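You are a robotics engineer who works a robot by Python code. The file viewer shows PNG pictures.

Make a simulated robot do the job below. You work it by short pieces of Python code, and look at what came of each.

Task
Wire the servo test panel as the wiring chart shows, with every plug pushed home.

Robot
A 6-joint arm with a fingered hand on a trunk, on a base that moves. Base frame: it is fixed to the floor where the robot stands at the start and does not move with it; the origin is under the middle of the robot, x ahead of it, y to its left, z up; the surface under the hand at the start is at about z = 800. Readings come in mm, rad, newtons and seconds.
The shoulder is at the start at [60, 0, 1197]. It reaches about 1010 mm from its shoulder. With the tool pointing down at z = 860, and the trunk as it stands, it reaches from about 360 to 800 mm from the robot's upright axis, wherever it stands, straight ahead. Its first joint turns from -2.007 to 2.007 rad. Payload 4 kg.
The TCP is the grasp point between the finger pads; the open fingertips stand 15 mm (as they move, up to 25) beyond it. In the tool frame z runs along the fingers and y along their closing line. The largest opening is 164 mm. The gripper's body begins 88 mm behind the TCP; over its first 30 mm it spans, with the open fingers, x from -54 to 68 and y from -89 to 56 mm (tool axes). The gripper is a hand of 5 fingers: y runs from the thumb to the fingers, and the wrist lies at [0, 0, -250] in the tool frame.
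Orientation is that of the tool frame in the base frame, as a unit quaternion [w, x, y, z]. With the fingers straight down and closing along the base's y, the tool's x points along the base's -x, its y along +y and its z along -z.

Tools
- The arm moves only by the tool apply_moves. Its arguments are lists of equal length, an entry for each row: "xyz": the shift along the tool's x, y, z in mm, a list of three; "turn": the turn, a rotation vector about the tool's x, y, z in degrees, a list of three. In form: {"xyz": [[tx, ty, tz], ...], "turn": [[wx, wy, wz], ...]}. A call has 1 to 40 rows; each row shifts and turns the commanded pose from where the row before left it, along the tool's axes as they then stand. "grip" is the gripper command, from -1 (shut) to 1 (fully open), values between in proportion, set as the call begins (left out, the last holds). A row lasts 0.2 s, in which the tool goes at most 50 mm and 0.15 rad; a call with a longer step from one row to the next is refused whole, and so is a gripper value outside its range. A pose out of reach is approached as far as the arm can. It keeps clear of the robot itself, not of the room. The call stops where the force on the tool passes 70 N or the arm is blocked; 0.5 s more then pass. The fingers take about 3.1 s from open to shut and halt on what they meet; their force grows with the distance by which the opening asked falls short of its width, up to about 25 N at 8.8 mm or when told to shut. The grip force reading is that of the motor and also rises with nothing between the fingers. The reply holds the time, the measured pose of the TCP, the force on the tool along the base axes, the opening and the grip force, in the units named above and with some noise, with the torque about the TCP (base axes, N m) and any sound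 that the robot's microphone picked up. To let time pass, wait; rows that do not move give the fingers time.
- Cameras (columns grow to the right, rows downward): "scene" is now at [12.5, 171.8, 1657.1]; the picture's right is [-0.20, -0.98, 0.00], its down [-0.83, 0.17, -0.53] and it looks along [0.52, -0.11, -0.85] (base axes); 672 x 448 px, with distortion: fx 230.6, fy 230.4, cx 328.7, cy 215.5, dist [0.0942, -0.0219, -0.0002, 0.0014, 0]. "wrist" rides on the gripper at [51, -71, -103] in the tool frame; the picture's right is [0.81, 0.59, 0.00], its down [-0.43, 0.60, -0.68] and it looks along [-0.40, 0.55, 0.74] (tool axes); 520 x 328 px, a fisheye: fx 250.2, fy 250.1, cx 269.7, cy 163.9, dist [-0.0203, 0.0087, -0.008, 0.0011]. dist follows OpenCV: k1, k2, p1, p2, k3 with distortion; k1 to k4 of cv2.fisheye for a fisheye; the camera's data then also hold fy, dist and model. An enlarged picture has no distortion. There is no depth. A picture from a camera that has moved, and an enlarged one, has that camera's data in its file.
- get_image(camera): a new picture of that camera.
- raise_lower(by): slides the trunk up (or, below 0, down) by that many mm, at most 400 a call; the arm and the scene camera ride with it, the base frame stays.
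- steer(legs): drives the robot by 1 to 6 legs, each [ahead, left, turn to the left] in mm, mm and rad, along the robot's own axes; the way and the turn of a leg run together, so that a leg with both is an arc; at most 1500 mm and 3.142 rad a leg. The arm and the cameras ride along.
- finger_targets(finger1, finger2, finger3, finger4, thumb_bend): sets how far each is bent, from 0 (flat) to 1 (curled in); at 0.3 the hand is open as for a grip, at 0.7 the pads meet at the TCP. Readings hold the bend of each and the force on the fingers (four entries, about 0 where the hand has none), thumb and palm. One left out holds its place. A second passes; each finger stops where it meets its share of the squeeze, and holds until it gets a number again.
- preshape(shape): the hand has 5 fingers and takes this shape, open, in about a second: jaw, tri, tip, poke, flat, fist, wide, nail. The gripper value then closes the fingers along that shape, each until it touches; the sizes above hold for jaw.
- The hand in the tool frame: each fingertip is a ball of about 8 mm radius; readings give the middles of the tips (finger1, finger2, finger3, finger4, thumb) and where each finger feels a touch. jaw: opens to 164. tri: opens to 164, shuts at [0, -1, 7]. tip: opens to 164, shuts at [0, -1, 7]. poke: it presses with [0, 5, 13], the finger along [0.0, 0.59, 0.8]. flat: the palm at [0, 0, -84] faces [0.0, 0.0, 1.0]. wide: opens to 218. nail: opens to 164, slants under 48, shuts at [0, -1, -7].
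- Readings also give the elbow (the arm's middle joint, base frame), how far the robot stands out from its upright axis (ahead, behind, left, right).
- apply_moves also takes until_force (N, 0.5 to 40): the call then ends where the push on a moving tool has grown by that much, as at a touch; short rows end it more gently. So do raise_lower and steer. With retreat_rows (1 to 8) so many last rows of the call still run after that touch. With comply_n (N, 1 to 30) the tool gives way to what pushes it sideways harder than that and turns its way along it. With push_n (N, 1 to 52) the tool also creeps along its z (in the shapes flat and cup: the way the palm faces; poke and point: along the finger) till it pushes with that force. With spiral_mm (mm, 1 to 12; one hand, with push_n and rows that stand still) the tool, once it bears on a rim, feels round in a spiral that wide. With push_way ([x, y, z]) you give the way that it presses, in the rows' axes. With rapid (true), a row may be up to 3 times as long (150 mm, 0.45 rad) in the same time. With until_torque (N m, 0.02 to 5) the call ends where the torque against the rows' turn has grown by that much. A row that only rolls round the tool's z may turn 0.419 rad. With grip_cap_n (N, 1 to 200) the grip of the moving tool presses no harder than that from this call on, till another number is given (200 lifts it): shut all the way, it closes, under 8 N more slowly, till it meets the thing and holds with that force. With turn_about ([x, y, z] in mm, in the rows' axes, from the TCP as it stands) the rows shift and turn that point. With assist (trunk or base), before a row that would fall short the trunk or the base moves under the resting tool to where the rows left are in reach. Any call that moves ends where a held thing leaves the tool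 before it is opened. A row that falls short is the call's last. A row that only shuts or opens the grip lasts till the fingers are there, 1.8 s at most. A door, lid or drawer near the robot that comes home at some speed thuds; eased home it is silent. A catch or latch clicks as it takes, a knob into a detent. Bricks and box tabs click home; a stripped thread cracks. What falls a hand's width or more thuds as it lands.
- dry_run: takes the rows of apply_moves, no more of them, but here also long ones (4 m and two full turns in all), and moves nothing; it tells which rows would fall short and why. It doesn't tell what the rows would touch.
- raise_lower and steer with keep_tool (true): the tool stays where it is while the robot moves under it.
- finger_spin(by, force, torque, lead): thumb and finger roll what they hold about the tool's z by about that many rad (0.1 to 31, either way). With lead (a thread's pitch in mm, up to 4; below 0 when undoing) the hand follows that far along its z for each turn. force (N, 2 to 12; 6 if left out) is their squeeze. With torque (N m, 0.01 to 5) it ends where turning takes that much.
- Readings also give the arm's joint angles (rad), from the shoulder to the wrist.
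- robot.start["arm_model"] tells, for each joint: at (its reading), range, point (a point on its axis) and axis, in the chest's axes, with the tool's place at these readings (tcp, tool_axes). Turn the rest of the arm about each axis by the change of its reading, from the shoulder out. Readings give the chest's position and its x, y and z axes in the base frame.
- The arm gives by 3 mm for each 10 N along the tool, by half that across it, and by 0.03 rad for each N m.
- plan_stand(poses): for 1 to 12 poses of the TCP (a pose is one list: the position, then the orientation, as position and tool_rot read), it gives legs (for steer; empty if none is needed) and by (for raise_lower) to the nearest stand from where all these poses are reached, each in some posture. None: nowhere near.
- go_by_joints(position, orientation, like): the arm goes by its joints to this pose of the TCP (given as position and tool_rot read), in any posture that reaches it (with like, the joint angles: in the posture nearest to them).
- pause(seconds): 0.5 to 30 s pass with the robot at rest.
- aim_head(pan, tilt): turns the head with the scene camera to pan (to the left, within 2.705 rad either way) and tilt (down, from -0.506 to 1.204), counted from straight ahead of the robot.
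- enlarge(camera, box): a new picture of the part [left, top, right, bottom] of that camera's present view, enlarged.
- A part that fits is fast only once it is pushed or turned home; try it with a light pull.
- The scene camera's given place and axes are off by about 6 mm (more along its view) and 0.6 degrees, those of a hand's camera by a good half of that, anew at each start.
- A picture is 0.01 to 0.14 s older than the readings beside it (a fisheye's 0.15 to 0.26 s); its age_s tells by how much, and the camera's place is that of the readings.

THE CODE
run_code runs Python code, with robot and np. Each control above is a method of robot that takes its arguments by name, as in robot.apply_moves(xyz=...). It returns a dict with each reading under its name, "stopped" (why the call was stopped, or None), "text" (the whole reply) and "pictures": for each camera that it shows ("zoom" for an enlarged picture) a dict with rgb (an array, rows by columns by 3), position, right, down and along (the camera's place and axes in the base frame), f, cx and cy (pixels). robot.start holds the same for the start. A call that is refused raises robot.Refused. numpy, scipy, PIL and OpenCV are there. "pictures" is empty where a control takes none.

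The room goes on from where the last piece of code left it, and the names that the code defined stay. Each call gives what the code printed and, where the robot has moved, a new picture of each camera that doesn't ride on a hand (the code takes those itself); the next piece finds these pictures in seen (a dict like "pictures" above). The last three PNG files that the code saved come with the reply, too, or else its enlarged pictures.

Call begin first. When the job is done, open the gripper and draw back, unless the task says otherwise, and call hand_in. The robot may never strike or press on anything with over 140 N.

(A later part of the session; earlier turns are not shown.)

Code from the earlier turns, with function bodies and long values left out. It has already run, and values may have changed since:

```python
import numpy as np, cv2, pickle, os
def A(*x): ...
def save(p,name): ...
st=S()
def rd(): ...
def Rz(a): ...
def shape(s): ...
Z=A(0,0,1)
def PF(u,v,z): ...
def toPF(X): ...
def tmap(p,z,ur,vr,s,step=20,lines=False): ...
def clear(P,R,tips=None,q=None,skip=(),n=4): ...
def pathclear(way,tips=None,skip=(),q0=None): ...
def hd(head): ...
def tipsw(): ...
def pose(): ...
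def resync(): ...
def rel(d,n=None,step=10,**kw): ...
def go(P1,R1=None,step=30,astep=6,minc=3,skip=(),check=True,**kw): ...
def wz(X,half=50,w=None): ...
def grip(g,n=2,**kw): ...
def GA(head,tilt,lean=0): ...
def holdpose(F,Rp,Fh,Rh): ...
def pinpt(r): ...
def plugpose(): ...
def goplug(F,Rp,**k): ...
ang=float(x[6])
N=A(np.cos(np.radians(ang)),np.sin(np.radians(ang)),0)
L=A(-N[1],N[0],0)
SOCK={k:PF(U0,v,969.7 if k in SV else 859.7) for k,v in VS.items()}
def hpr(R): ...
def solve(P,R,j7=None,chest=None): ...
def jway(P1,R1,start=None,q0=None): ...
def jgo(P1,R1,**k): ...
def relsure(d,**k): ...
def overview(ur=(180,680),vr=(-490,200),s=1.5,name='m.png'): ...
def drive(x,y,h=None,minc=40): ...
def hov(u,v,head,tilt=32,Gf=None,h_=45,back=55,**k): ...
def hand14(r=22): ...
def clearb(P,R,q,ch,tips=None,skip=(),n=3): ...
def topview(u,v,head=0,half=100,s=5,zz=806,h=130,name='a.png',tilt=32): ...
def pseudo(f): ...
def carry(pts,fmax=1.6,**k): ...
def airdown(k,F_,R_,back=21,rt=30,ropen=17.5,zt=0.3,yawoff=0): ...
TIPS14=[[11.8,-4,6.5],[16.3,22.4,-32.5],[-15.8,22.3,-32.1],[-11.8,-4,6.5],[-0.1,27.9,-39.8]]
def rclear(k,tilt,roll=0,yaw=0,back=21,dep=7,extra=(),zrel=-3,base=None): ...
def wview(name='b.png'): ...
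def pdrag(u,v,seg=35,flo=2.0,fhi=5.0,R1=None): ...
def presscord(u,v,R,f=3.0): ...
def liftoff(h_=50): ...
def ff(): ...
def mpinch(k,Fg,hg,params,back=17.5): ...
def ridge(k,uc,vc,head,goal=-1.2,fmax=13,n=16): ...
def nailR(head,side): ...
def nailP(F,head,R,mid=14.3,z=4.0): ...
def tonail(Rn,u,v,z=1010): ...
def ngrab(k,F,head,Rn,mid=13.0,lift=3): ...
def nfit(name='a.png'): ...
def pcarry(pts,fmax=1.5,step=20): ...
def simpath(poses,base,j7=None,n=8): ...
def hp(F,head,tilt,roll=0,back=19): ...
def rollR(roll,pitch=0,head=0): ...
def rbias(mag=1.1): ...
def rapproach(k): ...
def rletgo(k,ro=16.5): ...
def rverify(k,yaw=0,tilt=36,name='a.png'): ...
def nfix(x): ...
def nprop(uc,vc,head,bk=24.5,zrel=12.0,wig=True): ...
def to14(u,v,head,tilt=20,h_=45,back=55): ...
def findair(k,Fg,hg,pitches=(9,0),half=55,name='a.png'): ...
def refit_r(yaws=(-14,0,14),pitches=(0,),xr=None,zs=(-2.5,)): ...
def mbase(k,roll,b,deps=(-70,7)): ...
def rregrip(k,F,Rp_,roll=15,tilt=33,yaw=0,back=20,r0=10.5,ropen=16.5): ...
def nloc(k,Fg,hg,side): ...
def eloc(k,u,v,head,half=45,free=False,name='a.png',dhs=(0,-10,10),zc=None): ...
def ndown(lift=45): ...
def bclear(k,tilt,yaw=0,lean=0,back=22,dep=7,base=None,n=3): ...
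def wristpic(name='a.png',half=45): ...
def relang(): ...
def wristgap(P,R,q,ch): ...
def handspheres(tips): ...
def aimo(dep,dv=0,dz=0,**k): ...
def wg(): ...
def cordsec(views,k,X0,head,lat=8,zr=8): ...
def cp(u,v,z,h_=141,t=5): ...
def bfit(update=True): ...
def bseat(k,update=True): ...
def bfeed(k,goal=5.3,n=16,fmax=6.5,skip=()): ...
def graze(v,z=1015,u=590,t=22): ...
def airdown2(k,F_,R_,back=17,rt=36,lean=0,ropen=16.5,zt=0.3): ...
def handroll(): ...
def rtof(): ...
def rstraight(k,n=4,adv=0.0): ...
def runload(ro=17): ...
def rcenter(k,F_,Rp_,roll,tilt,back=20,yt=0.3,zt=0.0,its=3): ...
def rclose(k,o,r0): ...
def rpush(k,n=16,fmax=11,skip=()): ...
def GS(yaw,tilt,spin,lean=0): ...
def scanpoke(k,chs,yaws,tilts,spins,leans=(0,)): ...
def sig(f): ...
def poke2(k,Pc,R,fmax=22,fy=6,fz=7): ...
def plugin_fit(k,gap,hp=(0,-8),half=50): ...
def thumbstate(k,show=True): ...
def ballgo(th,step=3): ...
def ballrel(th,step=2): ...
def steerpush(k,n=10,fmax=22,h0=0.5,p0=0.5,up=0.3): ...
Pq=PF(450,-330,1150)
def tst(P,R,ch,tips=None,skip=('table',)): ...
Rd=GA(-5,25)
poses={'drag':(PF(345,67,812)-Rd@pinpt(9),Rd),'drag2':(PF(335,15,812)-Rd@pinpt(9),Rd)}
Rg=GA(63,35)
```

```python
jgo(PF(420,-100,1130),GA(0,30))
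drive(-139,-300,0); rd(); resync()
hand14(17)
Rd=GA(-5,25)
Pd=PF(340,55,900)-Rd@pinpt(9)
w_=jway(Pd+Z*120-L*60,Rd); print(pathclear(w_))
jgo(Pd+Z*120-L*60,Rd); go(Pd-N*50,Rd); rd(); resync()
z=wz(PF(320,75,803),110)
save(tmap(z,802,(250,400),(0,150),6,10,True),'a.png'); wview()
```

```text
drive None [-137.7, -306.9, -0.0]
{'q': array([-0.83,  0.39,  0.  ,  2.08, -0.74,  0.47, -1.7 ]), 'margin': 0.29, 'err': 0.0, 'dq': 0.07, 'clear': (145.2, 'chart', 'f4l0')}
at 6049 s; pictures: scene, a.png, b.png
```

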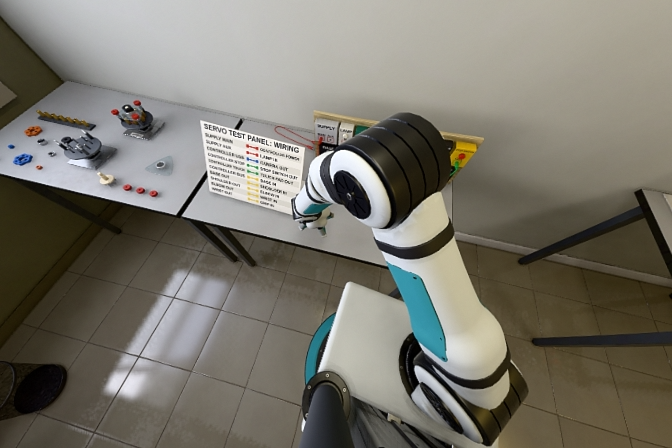

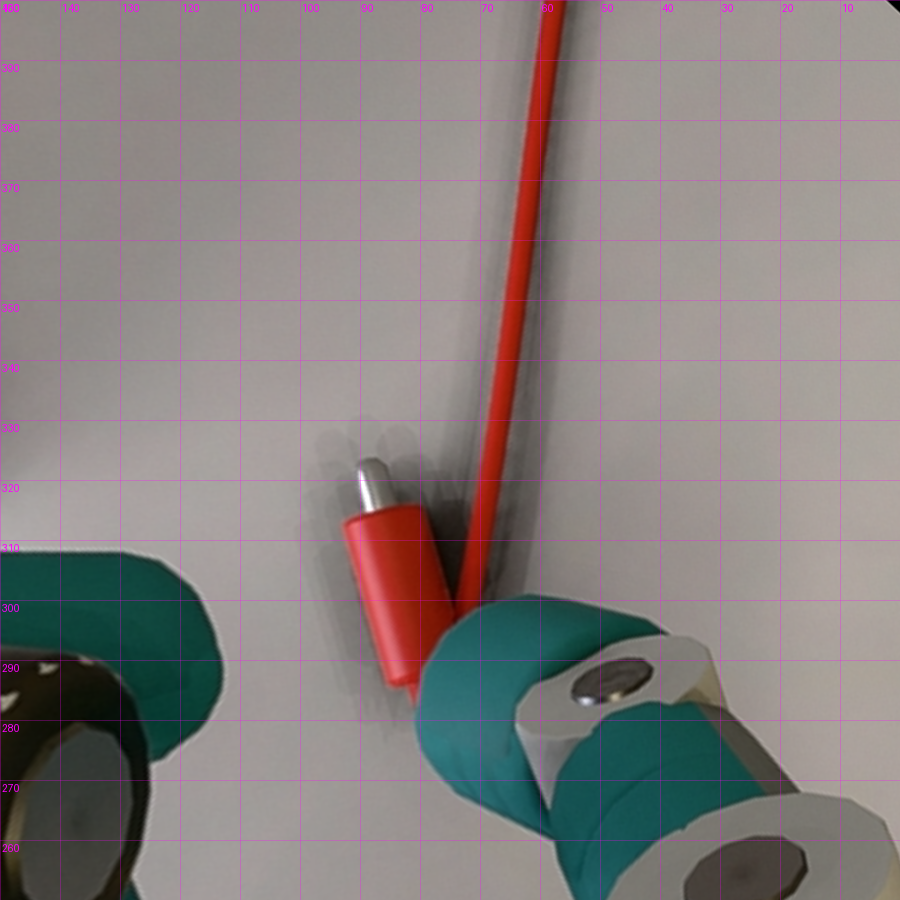

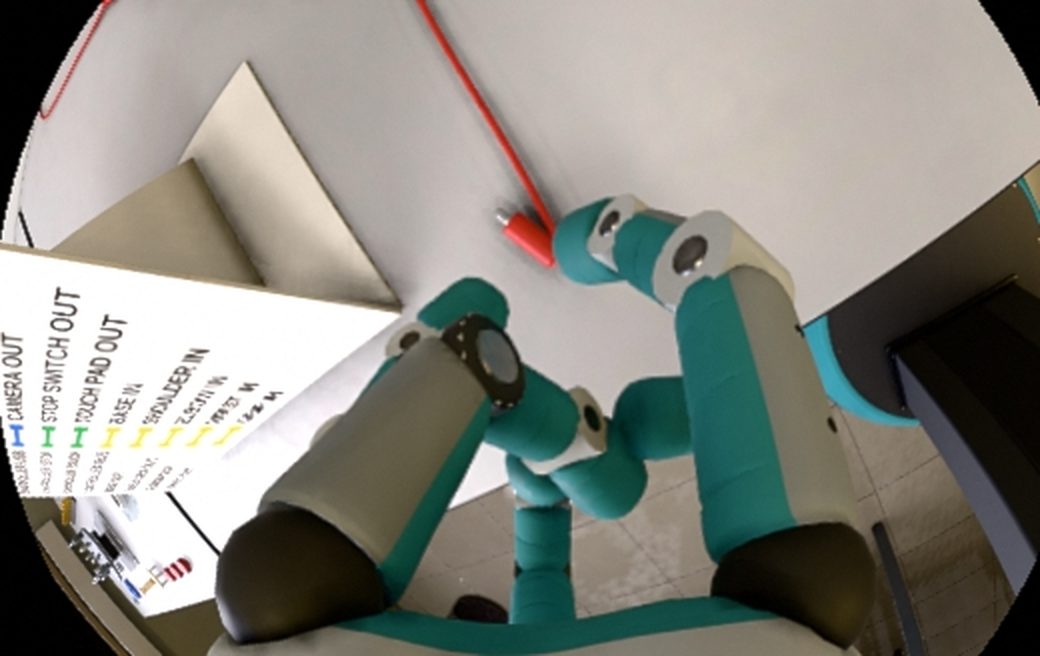

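```python
presscord(340,65.5,Rd)
pdrag(325,10,seg=20)
liftoff(45)
P,R=pose(); go(P-N*50+L*25+Z*25,R); rd(); resync()
z=wz(PF(320,45,803),130)
save(tmap(z,802,(250,420),(-30,130),6,10,True),'a.png')
```

```text
press 3 [np.float64(9.8), np.float64(9.0)] [0.15, 0.6, 3.26] (3.1, 3.0) [[3.5, 1.7, 10.4], None, None, [-4.0, 1.0, 11.2], None]
[325.   10.  808.8] [1.1 1.1 5.8](5.1, 4.4) [0.  0.1 1.6](1.4, 0.0) [0.1 0.2 1.9](2.5, 0.0)
at 6072 s; pictures: scene, a.png
```

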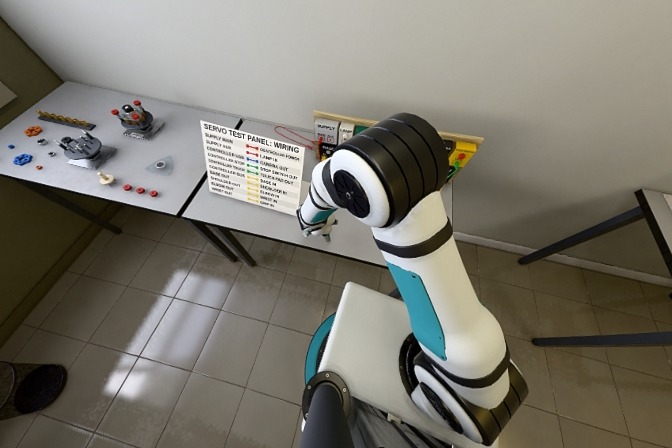

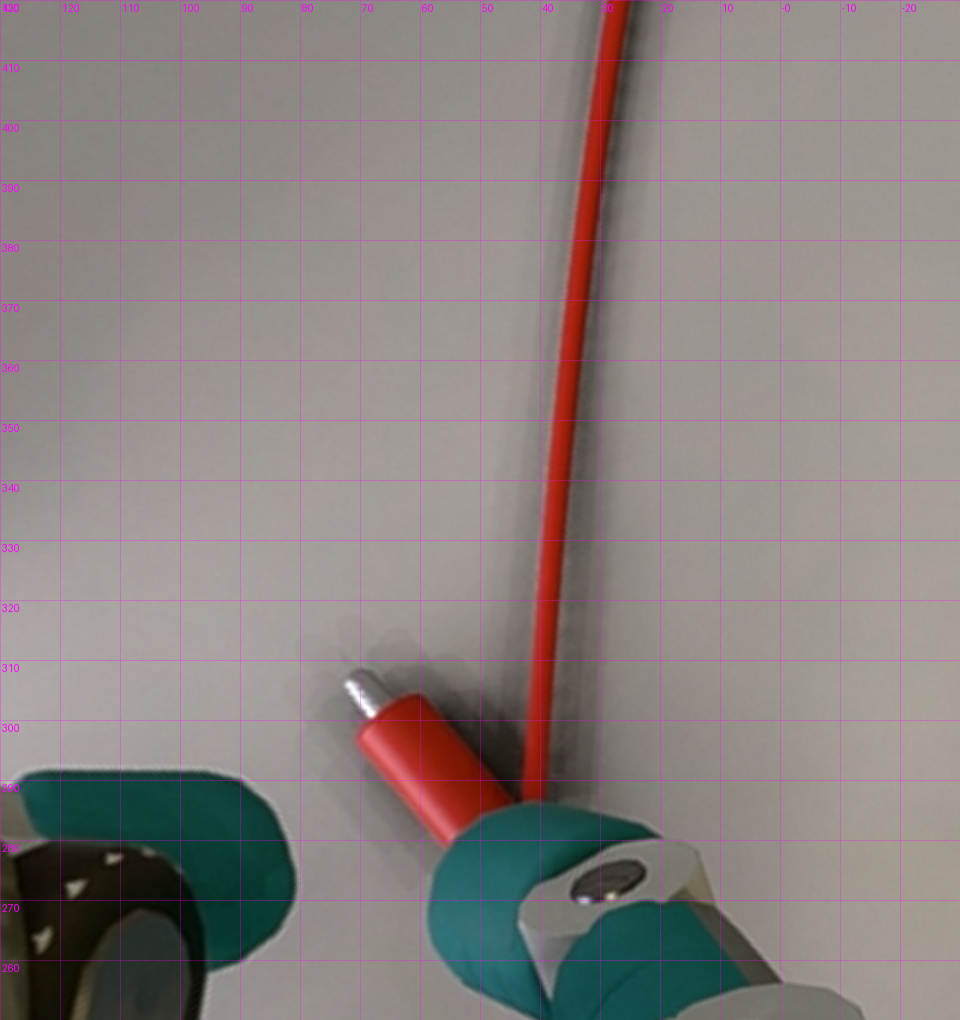

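```python
presscord(316,38.5,Rd,4.0)
pdrag(312,-45,seg=14,flo=3.5,fhi=7.5)
liftoff(45)
P,R=pose(); go(P-N*55+L*35+Z*25,R); rd(); resync()
z=wz(PF(330,0,803),140)
save(tmap(z,802,(260,430),(-80,90),6,10,True),'a.png')
```

```text
press 0 [np.float64(8.8), np.float64(9.1)] [0.21, 1.28, 4.68] (0.0, 5.1) [None, None, None, [-7.2, 3.4, 14.9], None]
[312.  -45.  807.6] [0.1 1.7 4.9](0.0, 5.0) [0.3 1.2 4.4](0.0, 4.9) [0.6 1.6 4.8](0.0, 5.3) [-0.1  1.3  4.3](0.0, 5.0) [-0.1  1.6  4.3](0.0, 4.8) [0.6 1.3 4.2](0.0, 4.7) [0.3 1.7 4.7](0.0, 5.3)
at 6095 s; pictures: scene, a.png
```

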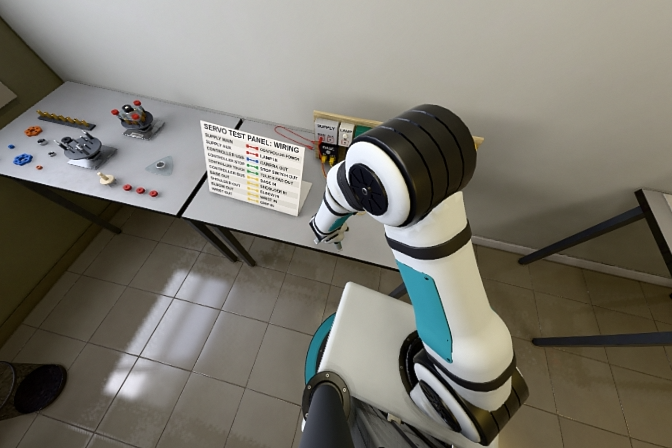

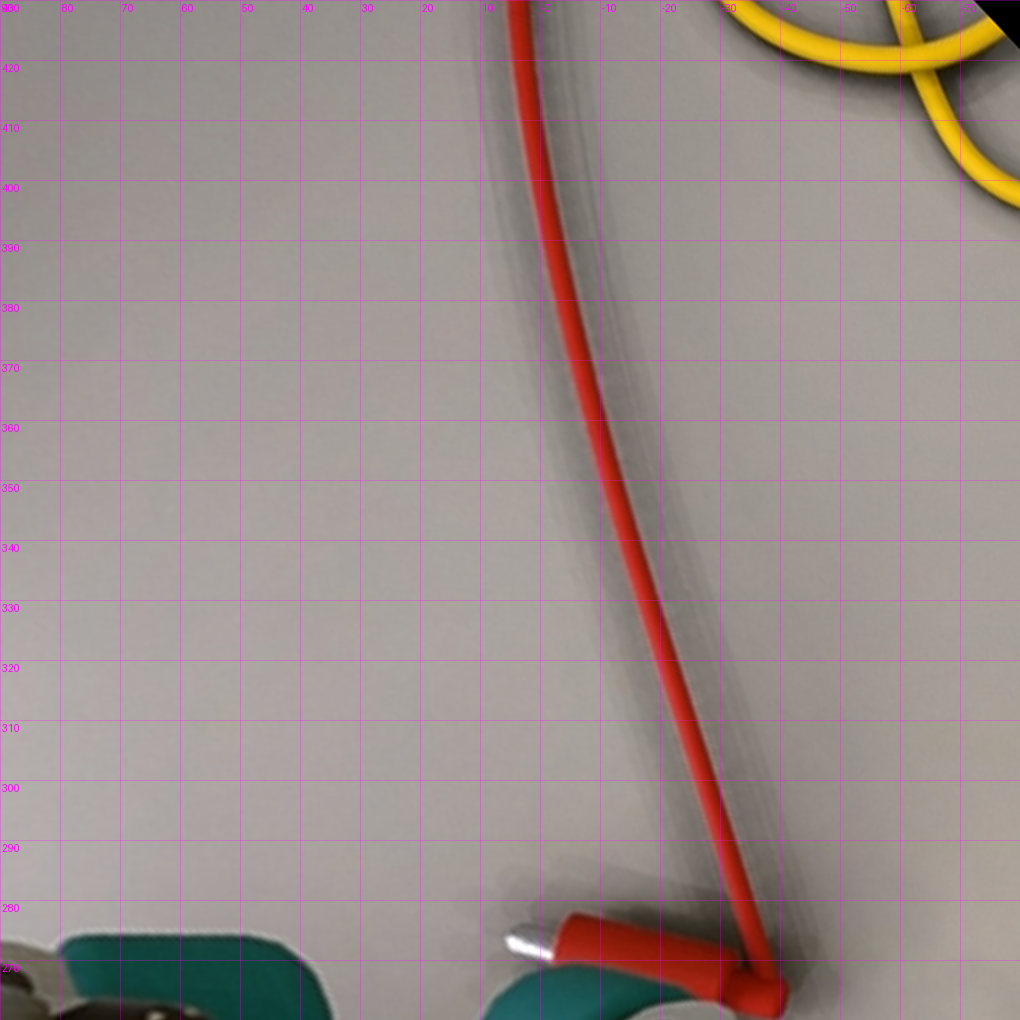

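```python
z=topview(425,-105,0,75,6,802,110,'a.png',25)
save(tmap(z,802,(350,500),(-190,-20),6,10,True),'a.png')
P,R=pose(); go(P-L*60,R); rd()
z2=wz(PF(425,-105,802),110)
for (u,v) in ((410,-107),(420,-112),(430,-117),(440,-122),(450,-127)):
    print(cordsec([z,z2],'Y',PF(u+2,v,804),-27,12,8))
for (u,v) in ((425,-80),(435,-93),(445,-104)):
    print(cordsec([z,z2],'Y',PF(u+2,v,804),-47,8,8))
```

```text
(array([ 409.05, -112.79,  804.5 ]), 1.74)
(array([ 419.39, -117.12,  802.75]), 1.74)
(array([ 430.3 , -120.34,  801.25]), 1.81)
(array([ 440.52, -124.9 ,  803.25]), 1.81)
(array([ 450.75, -129.45,  805.75]), 1.8)
(array([424.99, -81.88, 809.25]), 1.84)
(array([435.35, -94.53, 810.75]), 1.82)
(array([ 445.72, -105.19,  811.75]), 1.81)
at 6098 s; pictures: scene, a.png
```

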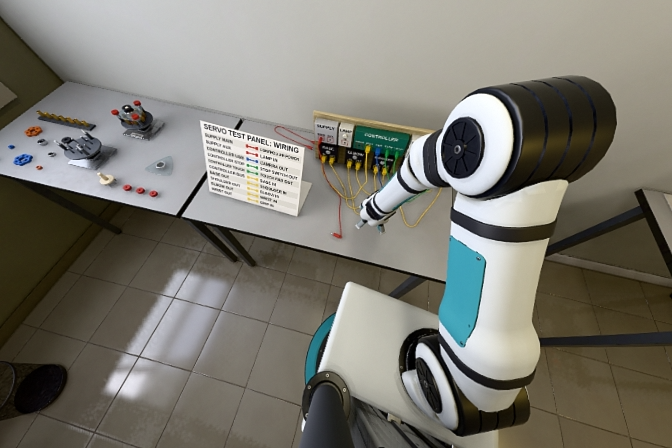

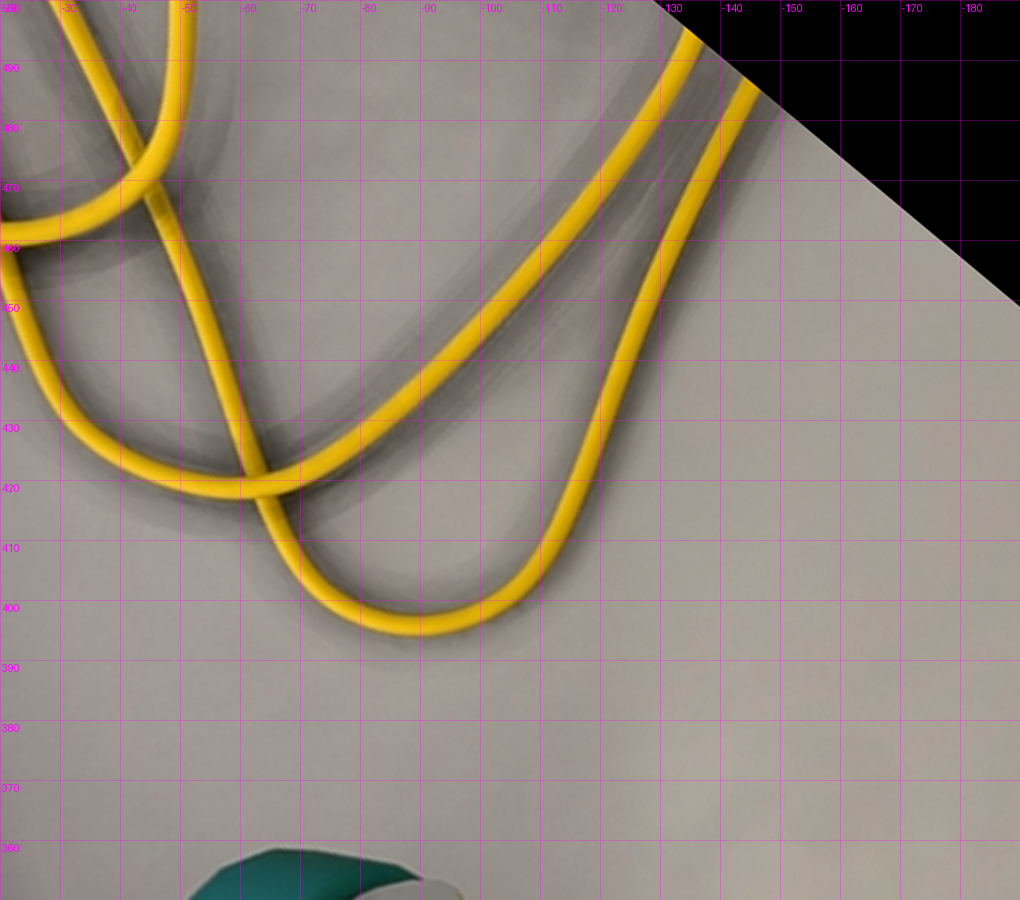

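```python
Fg=PF(272,-4,806.3); hg=78
Rn=nailR(hg,1)
print(tst(nailP(Fg,hg,Rn),Rn,st.r['chest position']))
for h in (40,0,-40,-80,-113):
    R_=nailR(h,1); print(h,tst(nailP(PF(400,-90,806),h,R_)+Z*110,R_,st.r['chest position']))
jgo(nailP(Fg,hg,Rn)+Z*130-L*60,Rn); shape('nail'); grip(-0.72); rd(); resync()
print(clear(nailP(Fg,hg,Rn),Rn,skip=('table',))[:2])
F,h,n=nloc('R',Fg,hg,1)
```

```text
(0.64, [0.0, 0.3, -2.3], (132.9, 'chart', 'f4l0'))
40 (0.78, [0.0, 0.6, -1.9], (153.2, 'plugBUS', 'f4l0'))
0 (0.78, [0.0, 0.6, -1.2], (153.6, 'plugUSB', 'f4l0'))
-40 (0.77, [0.0, 0.6, -0.5], (123.2, 'plugBUS', 'f3l0'))
-80 (0.75, [0.0, 0.7, 0.2], (119.3, 'plugUSB', 'f3l0'))
-113 (0.74, [0.0, 0.7, 0.8], (105.7, 'plugBUS', 'f2l0'))
[(72.3, 'chart', 'f4l2'), (74.8, 'foot', 'f4l2')]
nloc [273.5  -5.2 806.3] [76.9 -0.4] 267 0.017
at 6107 s; pictures: scene, b.png
```

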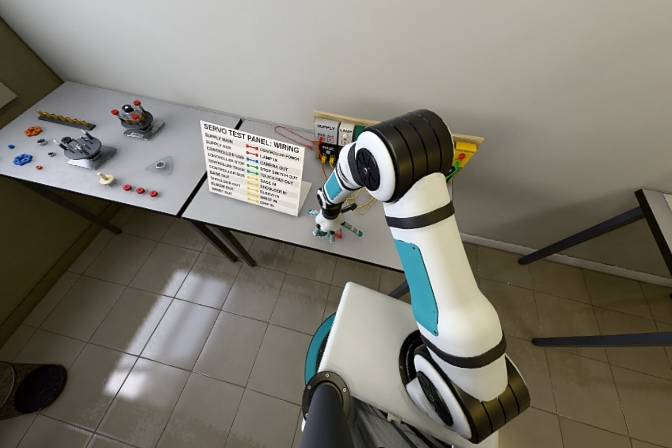

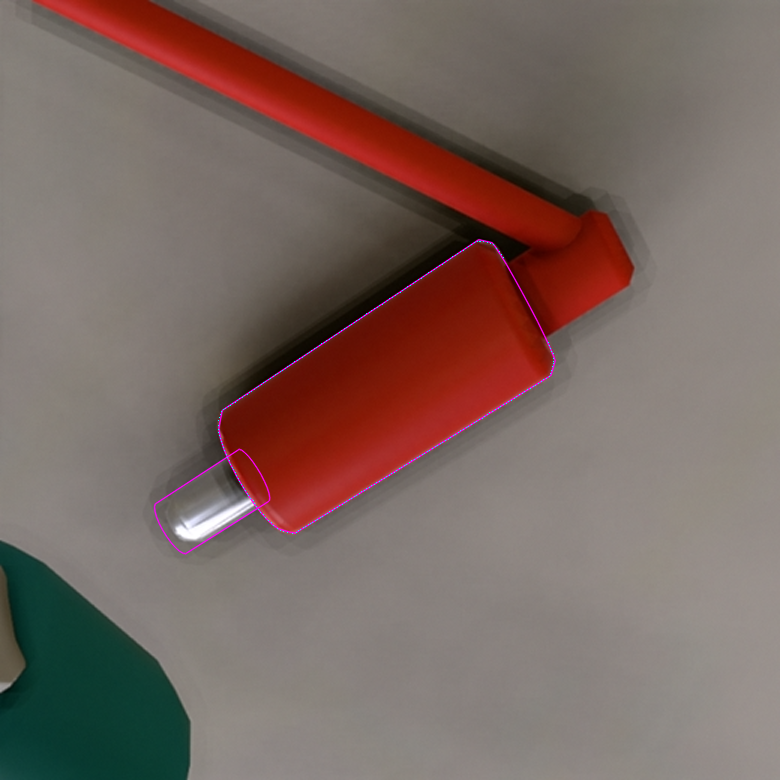

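```python
Rn=nailR(h,1)
ok=ngrab('R',F,h,Rn,mid=11.5)
print(ok); nfit()
print(st.Fh, hpr(plugpose()[1]))
```

```text
nail None [np.float64(10.7), np.float64(7.1), np.float64(8.3), np.float64(9.7), np.float64(7.6)] 11.6 [0.0, 2.7, 2.8, 0.0, 5.4, 0.1] [None, [7.4, 4.5, -8.0], [-8.5, 5.0, -7.6], None, [0.4, -8.1, -8.4]]
True
nfit [-11.2  -2.   -6.7] [75.  -1.6] 64 0.012
[-11.16  -2.05  -6.66] [74.96 -1.57 -0.  ]
at 6115 s; pictures: scene, a.png
```

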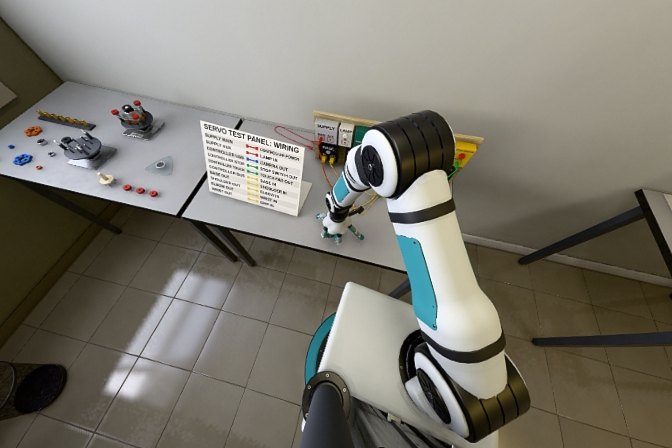

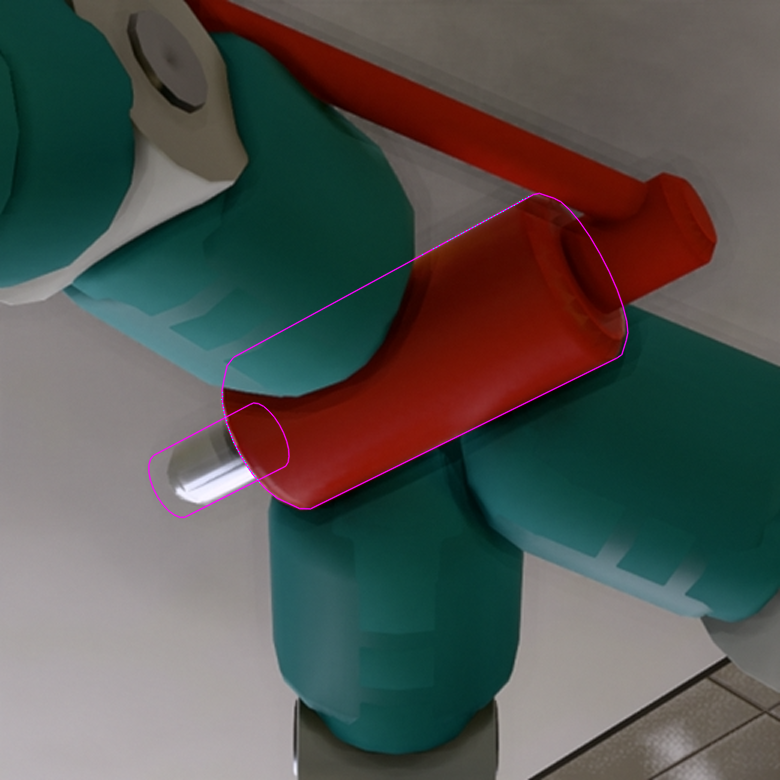

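```python
st.Rh=nailR(h,1).T@Rz(ang+h)
def cpt(u,v,z,hh): 
    p=A([u,v])+12*A([np.cos(np.radians(hh)),np.sin(np.radians(hh))]); return (round(p[0],1),round(p[1],1),z,hh)
ok=pcarry([(285,-10,880,77),cpt(350,-50,930,77),cpt(390,-65,940,70),cpt(390,-65,940,35),cpt(390,-65,940,0),cpt(390,-65,940,-40),cpt(395,-70,940,-80),cpt(410,-80,920,-113)])
print(ok); nfit(); wview()
```

```text
(285, -10, 880, 77)  [-0.   0.2 -0. ] [2.7, 2.8, 5.3] [ 0.5 -2.3]
(np.float64(352.7), np.float64(-38.3), 930, 77)  [ 0.1 -0.2 -0.3] [2.7, 2.8, 5.3] [ 0.6 -2.4]
(np.float64(394.1), np.float64(-53.7), 940, 70)  [ 0.  -0.1  0.2] [2.7, 2.8, 5.4] [ 0.7 -2.4]
(np.float64(399.8), np.float64(-58.1), 940, 35)  [0.1 0.2 0.2] [2.7, 2.9, 5.3] [ 0.7 -1.7]
(np.float64(402.0), np.float64(-65.0), 940, 0)  [0.5 0.1 0.2] [2.7, 2.8, 5.3] [ 0.7 -1.1]
(np.float64(399.2), np.float64(-72.7), 940, -40)  [-0.1 -0.1 -0.3] [3.1, 2.8, 5.8] [ 0.7 -0.4]
(np.float64(397.1), np.float64(-81.8), 940, -80)  [ 0.1 -0.  -0.1] [3.1, 2.8, 5.8] [0.7 0.2]
(np.float64(405.3), np.float64(-91.0), 920, -113)  [ 0.3 -0.1  0.4] [2.8, 2.6, 5.3] [0.7 0.8]
True
nfit [-11.8  -1.5  -5.4] [-114.7   -0.6] 88 0.035
at 6132 s; pictures: scene, a.png, b.png
```

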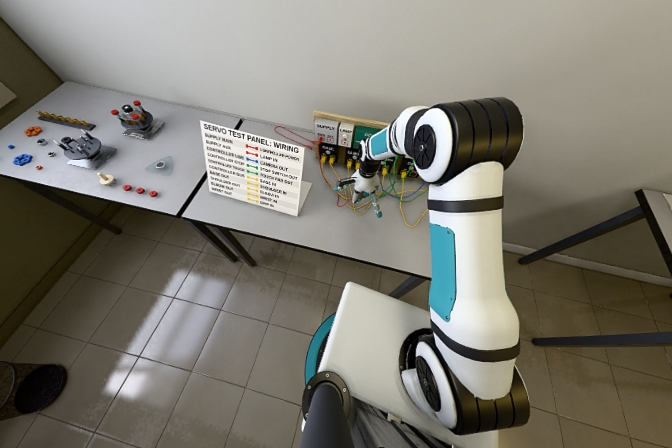

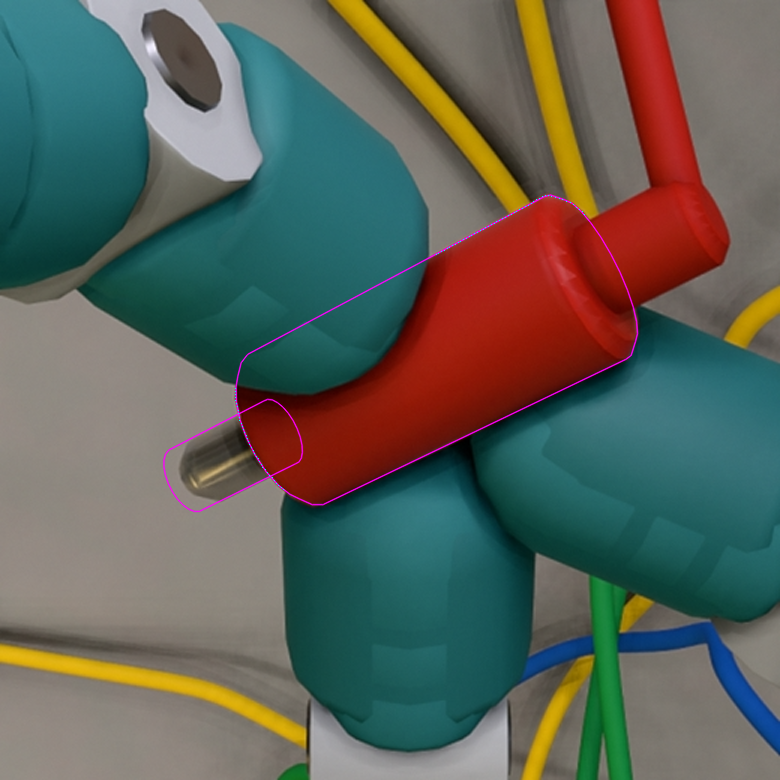

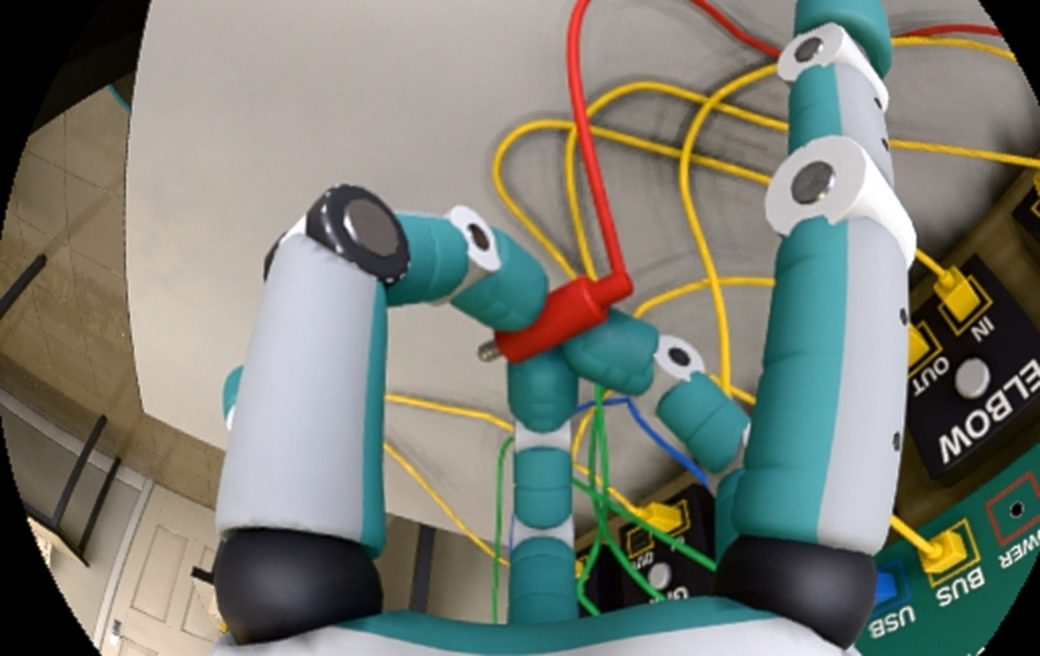

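```python
st.Rh=nailR(-113,1).T@Rz(ang-114.5)
ok=pcarry([(418,-120,880,-113)])
F0=nprop(425,-118.5,-113,bk=24)
P,R=pose(); go(P+Z*15+R@A([-26,8,0]),R); rd(); resync()
F1,R1=findair('R',F0-Z*4,-113); wview()
```

```text
(418, -120, 880, -113)  [-0.2 -0.1 -0.1] [2.9, 2.6, 5.3] [0.6 0.7]
None [ 415.8 -140.6  812.2] [-0.52, -1.21, 3.78] [0.0, 2.8, 3.1, 0.1, 5.7, 0.1]
air [ 415.2 -144.3  804.6] [-106.     7.8] 225 0.032
at 6146 s; pictures: scene, a.png, b.png
```

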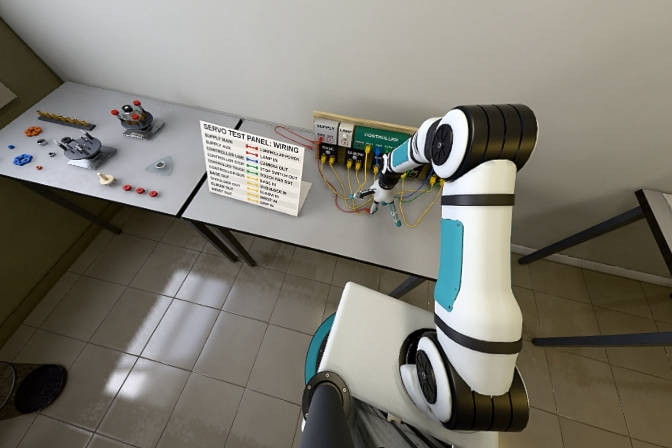

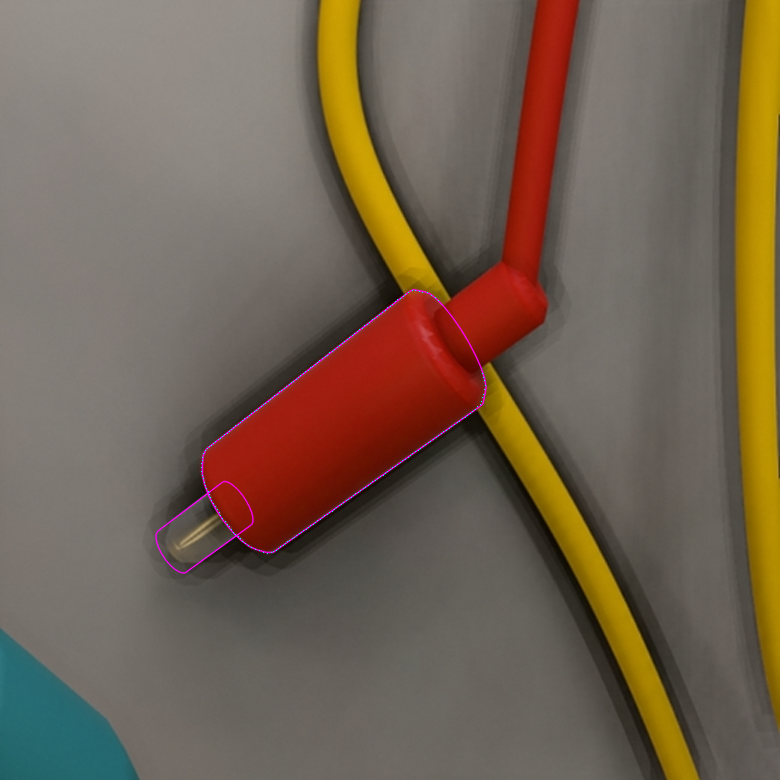

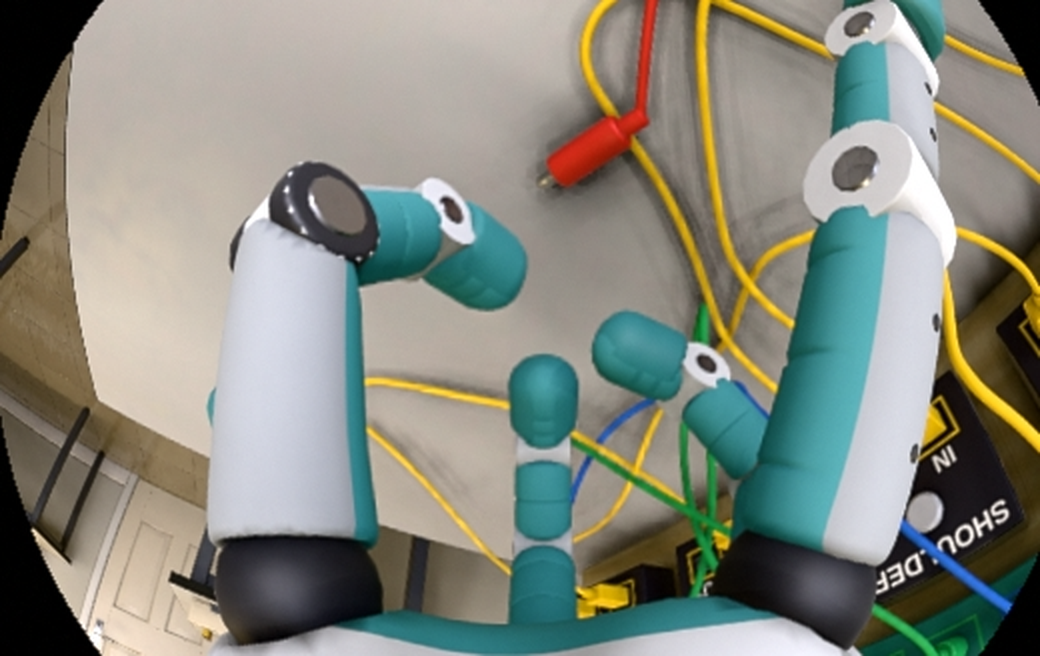

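```python
rel(Z*70,step=20); hand14(17)
Fr,Rr_=F1.copy(),R1.copy()
Rg=GA(-106,38-7.8); Pg=Fr-Rr_[:,0]*18.5-Rg@pinpt(13)
Rh_=Rg.T@Rr_; Fh_=Rg.T@(Fr-Pg)
def insP(k,roll,gap,Fh_=None,Rh_=None):
    return holdpose(SOCK[k]-N*gap,rollR(roll),st.Fh if Fh_ is None else Fh_,st.Rh if Rh_ is None else Rh_)
for ch in ((-139,-300,1230),(-139,-150,1230),(-139,0,1230),(-139,200,1230),(-139,0,1330),(-139,-300,1330)):
    print(ch,'grab',tst(Pg,Rg,ch))
    for hh in (-70,-35):
        print('    ',hh,tst(*holdpose(PF(430,-80,930),Rz(ang+hh),Fh_,Rh_),ch))
    for roll in (-20,0):
        print('    ins',roll,tst(*insP('POWER',roll,3.5,Fh_,Rh_),ch,skip=()))
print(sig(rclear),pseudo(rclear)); print(pseudo(rollR))
```

```text
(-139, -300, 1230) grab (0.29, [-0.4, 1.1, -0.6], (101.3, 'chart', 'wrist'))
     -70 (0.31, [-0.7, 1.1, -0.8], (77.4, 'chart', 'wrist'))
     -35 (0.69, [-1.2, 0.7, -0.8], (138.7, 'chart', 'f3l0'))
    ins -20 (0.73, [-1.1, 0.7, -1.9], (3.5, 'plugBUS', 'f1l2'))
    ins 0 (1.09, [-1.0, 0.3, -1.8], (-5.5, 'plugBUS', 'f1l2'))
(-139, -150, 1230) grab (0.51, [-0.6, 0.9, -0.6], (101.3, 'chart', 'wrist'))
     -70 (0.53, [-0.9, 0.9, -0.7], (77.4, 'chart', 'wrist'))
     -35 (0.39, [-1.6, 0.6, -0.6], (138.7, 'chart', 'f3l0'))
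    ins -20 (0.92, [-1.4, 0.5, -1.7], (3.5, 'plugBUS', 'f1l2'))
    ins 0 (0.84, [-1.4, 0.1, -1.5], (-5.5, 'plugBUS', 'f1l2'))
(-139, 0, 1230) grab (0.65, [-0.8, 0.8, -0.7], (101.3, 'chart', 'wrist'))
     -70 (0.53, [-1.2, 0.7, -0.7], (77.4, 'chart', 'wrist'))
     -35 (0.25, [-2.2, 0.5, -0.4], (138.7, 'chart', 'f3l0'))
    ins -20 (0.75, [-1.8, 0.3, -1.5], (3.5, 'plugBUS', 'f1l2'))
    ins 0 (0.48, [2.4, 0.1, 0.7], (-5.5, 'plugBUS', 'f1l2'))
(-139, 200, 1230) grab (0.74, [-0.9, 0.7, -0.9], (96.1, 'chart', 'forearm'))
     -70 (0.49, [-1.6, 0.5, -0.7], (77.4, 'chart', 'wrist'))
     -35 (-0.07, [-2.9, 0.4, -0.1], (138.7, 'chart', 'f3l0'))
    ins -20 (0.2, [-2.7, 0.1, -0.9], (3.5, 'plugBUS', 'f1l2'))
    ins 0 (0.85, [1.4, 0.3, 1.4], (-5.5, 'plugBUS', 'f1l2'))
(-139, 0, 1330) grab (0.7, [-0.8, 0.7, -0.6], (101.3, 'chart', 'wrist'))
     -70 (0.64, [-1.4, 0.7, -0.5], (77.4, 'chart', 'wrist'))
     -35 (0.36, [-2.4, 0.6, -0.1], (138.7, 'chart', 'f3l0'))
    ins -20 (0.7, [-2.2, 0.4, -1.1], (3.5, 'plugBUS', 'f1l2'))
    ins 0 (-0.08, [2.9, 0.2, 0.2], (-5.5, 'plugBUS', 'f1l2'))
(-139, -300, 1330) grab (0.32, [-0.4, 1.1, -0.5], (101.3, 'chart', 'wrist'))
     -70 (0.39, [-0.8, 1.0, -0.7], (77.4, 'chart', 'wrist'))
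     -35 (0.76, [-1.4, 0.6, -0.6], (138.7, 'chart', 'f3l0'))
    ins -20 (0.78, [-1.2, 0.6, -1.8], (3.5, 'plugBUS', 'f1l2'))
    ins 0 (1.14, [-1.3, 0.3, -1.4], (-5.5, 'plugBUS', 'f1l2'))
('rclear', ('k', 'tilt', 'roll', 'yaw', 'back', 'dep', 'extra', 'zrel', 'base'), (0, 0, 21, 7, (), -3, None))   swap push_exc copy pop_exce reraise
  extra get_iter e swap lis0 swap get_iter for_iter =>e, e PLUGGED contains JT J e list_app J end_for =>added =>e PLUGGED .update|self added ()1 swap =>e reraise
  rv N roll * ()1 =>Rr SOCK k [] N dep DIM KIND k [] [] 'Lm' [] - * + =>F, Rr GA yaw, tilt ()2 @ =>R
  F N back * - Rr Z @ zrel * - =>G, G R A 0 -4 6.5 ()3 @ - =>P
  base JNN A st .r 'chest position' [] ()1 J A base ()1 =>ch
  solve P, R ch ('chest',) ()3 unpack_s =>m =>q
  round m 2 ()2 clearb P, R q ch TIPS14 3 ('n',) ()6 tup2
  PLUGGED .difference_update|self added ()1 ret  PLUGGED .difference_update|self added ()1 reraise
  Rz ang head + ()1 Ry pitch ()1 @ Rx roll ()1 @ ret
at 6156 s; pictures: scene
```

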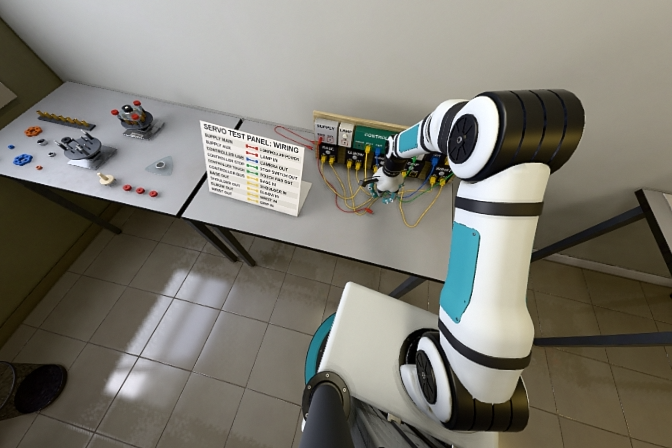

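```python
for roll in (-15,-20,-25,-30,-35):
    P_,R_=insP('POWER',roll,3.5,Fh_,Rh_); m,q=solve(P_,R_)
    print(roll,round(m,2),clear(P_,R_,TIPS14,q,(),3), clear(P_,R_,None,q,(),2))
hov(415.2,-144.3,-106,tilt=30)
F1,R1=findair('R',Fr,-106)
```

```text
-15 0.82 [(4.2, 'plugBUS', 'f1l1'), (13.8, 'upper', 'f1l2'), (17.5, 'lamp', 'f4l1')] [(1.7, 'plugBUS', 'f1l2'), (11.8, 'upper', 'f1l2')]
-20 0.73 [(6.4, 'plugBUS', 'f1l2'), (13.8, 'upper', 'f1l2'), (18.8, 'lamp', 'f4l1')] [(3.5, 'plugBUS', 'f1l2'), (11.8, 'upper', 'f1l2')]
-25 0.65 [(8.3, 'plugBUS', 'f1l2'), (13.8, 'upper', 'f1l2'), (20.8, 'lamp', 'f4l1')] [(5.5, 'plugBUS', 'f1l2'), (11.8, 'upper', 'f1l2')]
-30 0.56 [(10.2, 'plugBUS', 'f1l2'), (13.8, 'upper', 'f1l2'), (20.3, 'lamp', 'f5l0')] [(7.3, 'plugBUS', 'f1l2'), (11.8, 'upper', 'f1l2')]
-35 0.48 [(11.5, 'plugBUS', 'f1l2'), (13.8, 'upper', 'f1l2'), (17.2, 'lamp', 'f5l0')] [(8.7, 'plugBUS', 'f1l2'), (11.8, 'upper', 'f1l2')]
air [ 415.1 -146.   805.1] [-106.2    6.4] 218 0.024
at 6160 s; pictures: scene, a.png
```

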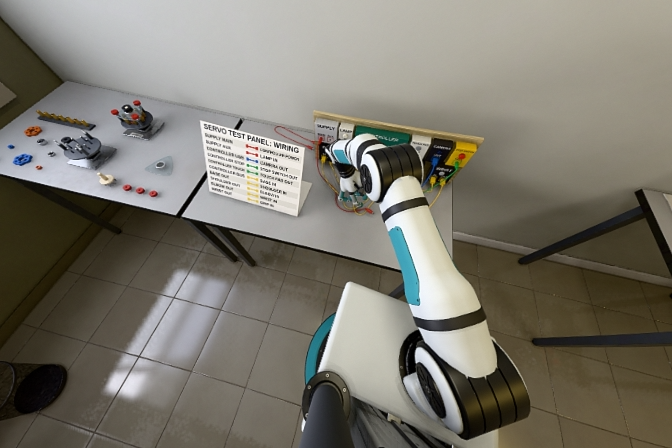

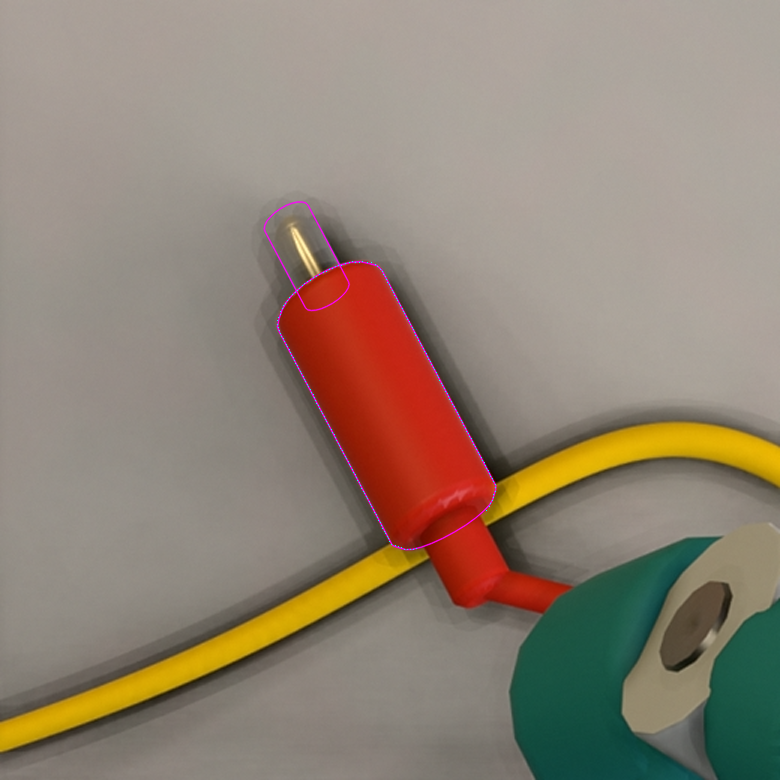

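```python
o=airdown('R',F1,R1,back=19.5,rt=38)
```

```text
pre [19.4 -1.3 -4.2] [-106.1    7.1] 237 (0.0, 0.0)
pre [21.7 -1.7 -4.8] [-105.1   -5.8] 186 (0.2, 0.0)
at [21.9 -1.3 -6.5] [-107.   -13.5] 207 (0.3, 0.0) [-0.09, 0.45, 1.24]
at 6167 s; pictures: scene, a.png
```

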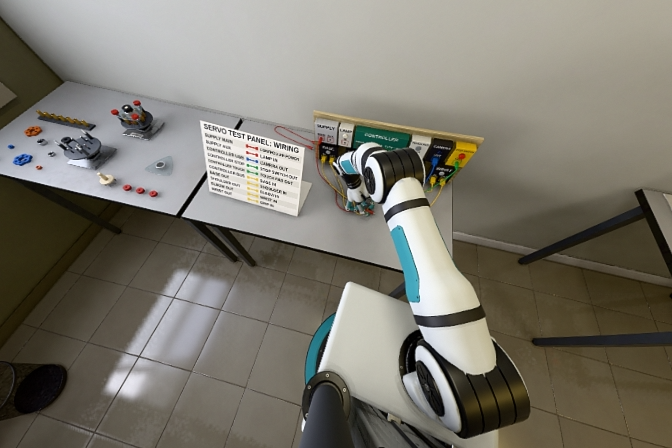

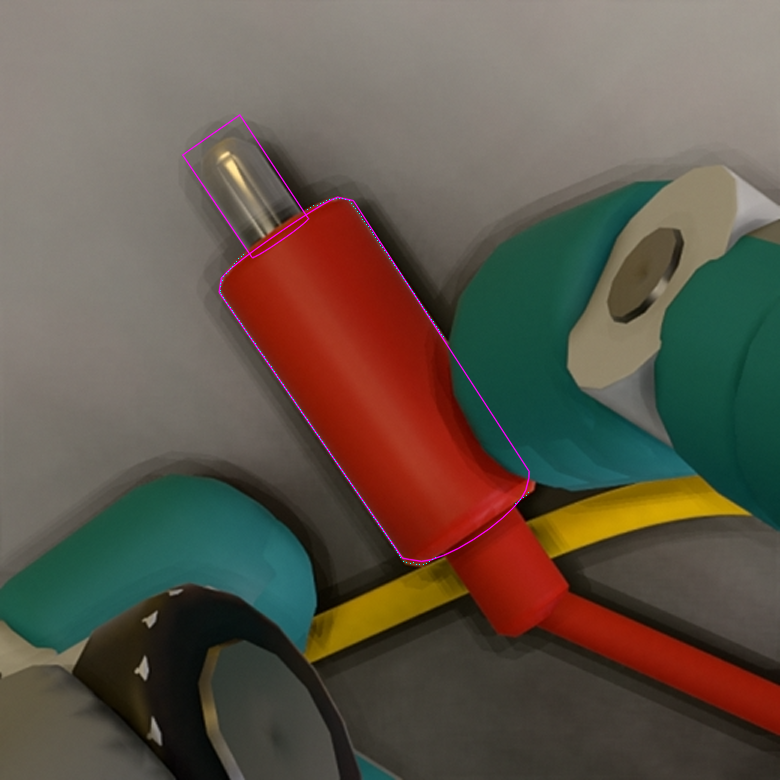

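```python
z=wz(o[0]-o[1][:,0]*30,110); save(z['rgb'],'b.png')
print(st.r['finger forces'],[np.round(toPF(t),1) for t in tipsw()])
relsure(Z*14,step=3); rd()
P,R=pose(); go(P+Z*25-hd(-106)*40,R); rd(); resync()
F1,R1=findair('R',PF(415,-146,806),-106)
```

```text
[0.3, 0.0, 0.1, 0.0, 0.1, 0.1] [array([ 403.6, -124.9,  810.3]), array([417.5, -82.7, 828.3]), array([448.5, -92.8, 829.2]), array([ 437.6, -133.2,  810.9]), array([435.5, -78.3, 832.5])]
air [ 409.1 -151.1  805.1] [-102.2   -1.4] 224 0.025
at 6171 s; pictures: scene, b.png, a.png
```

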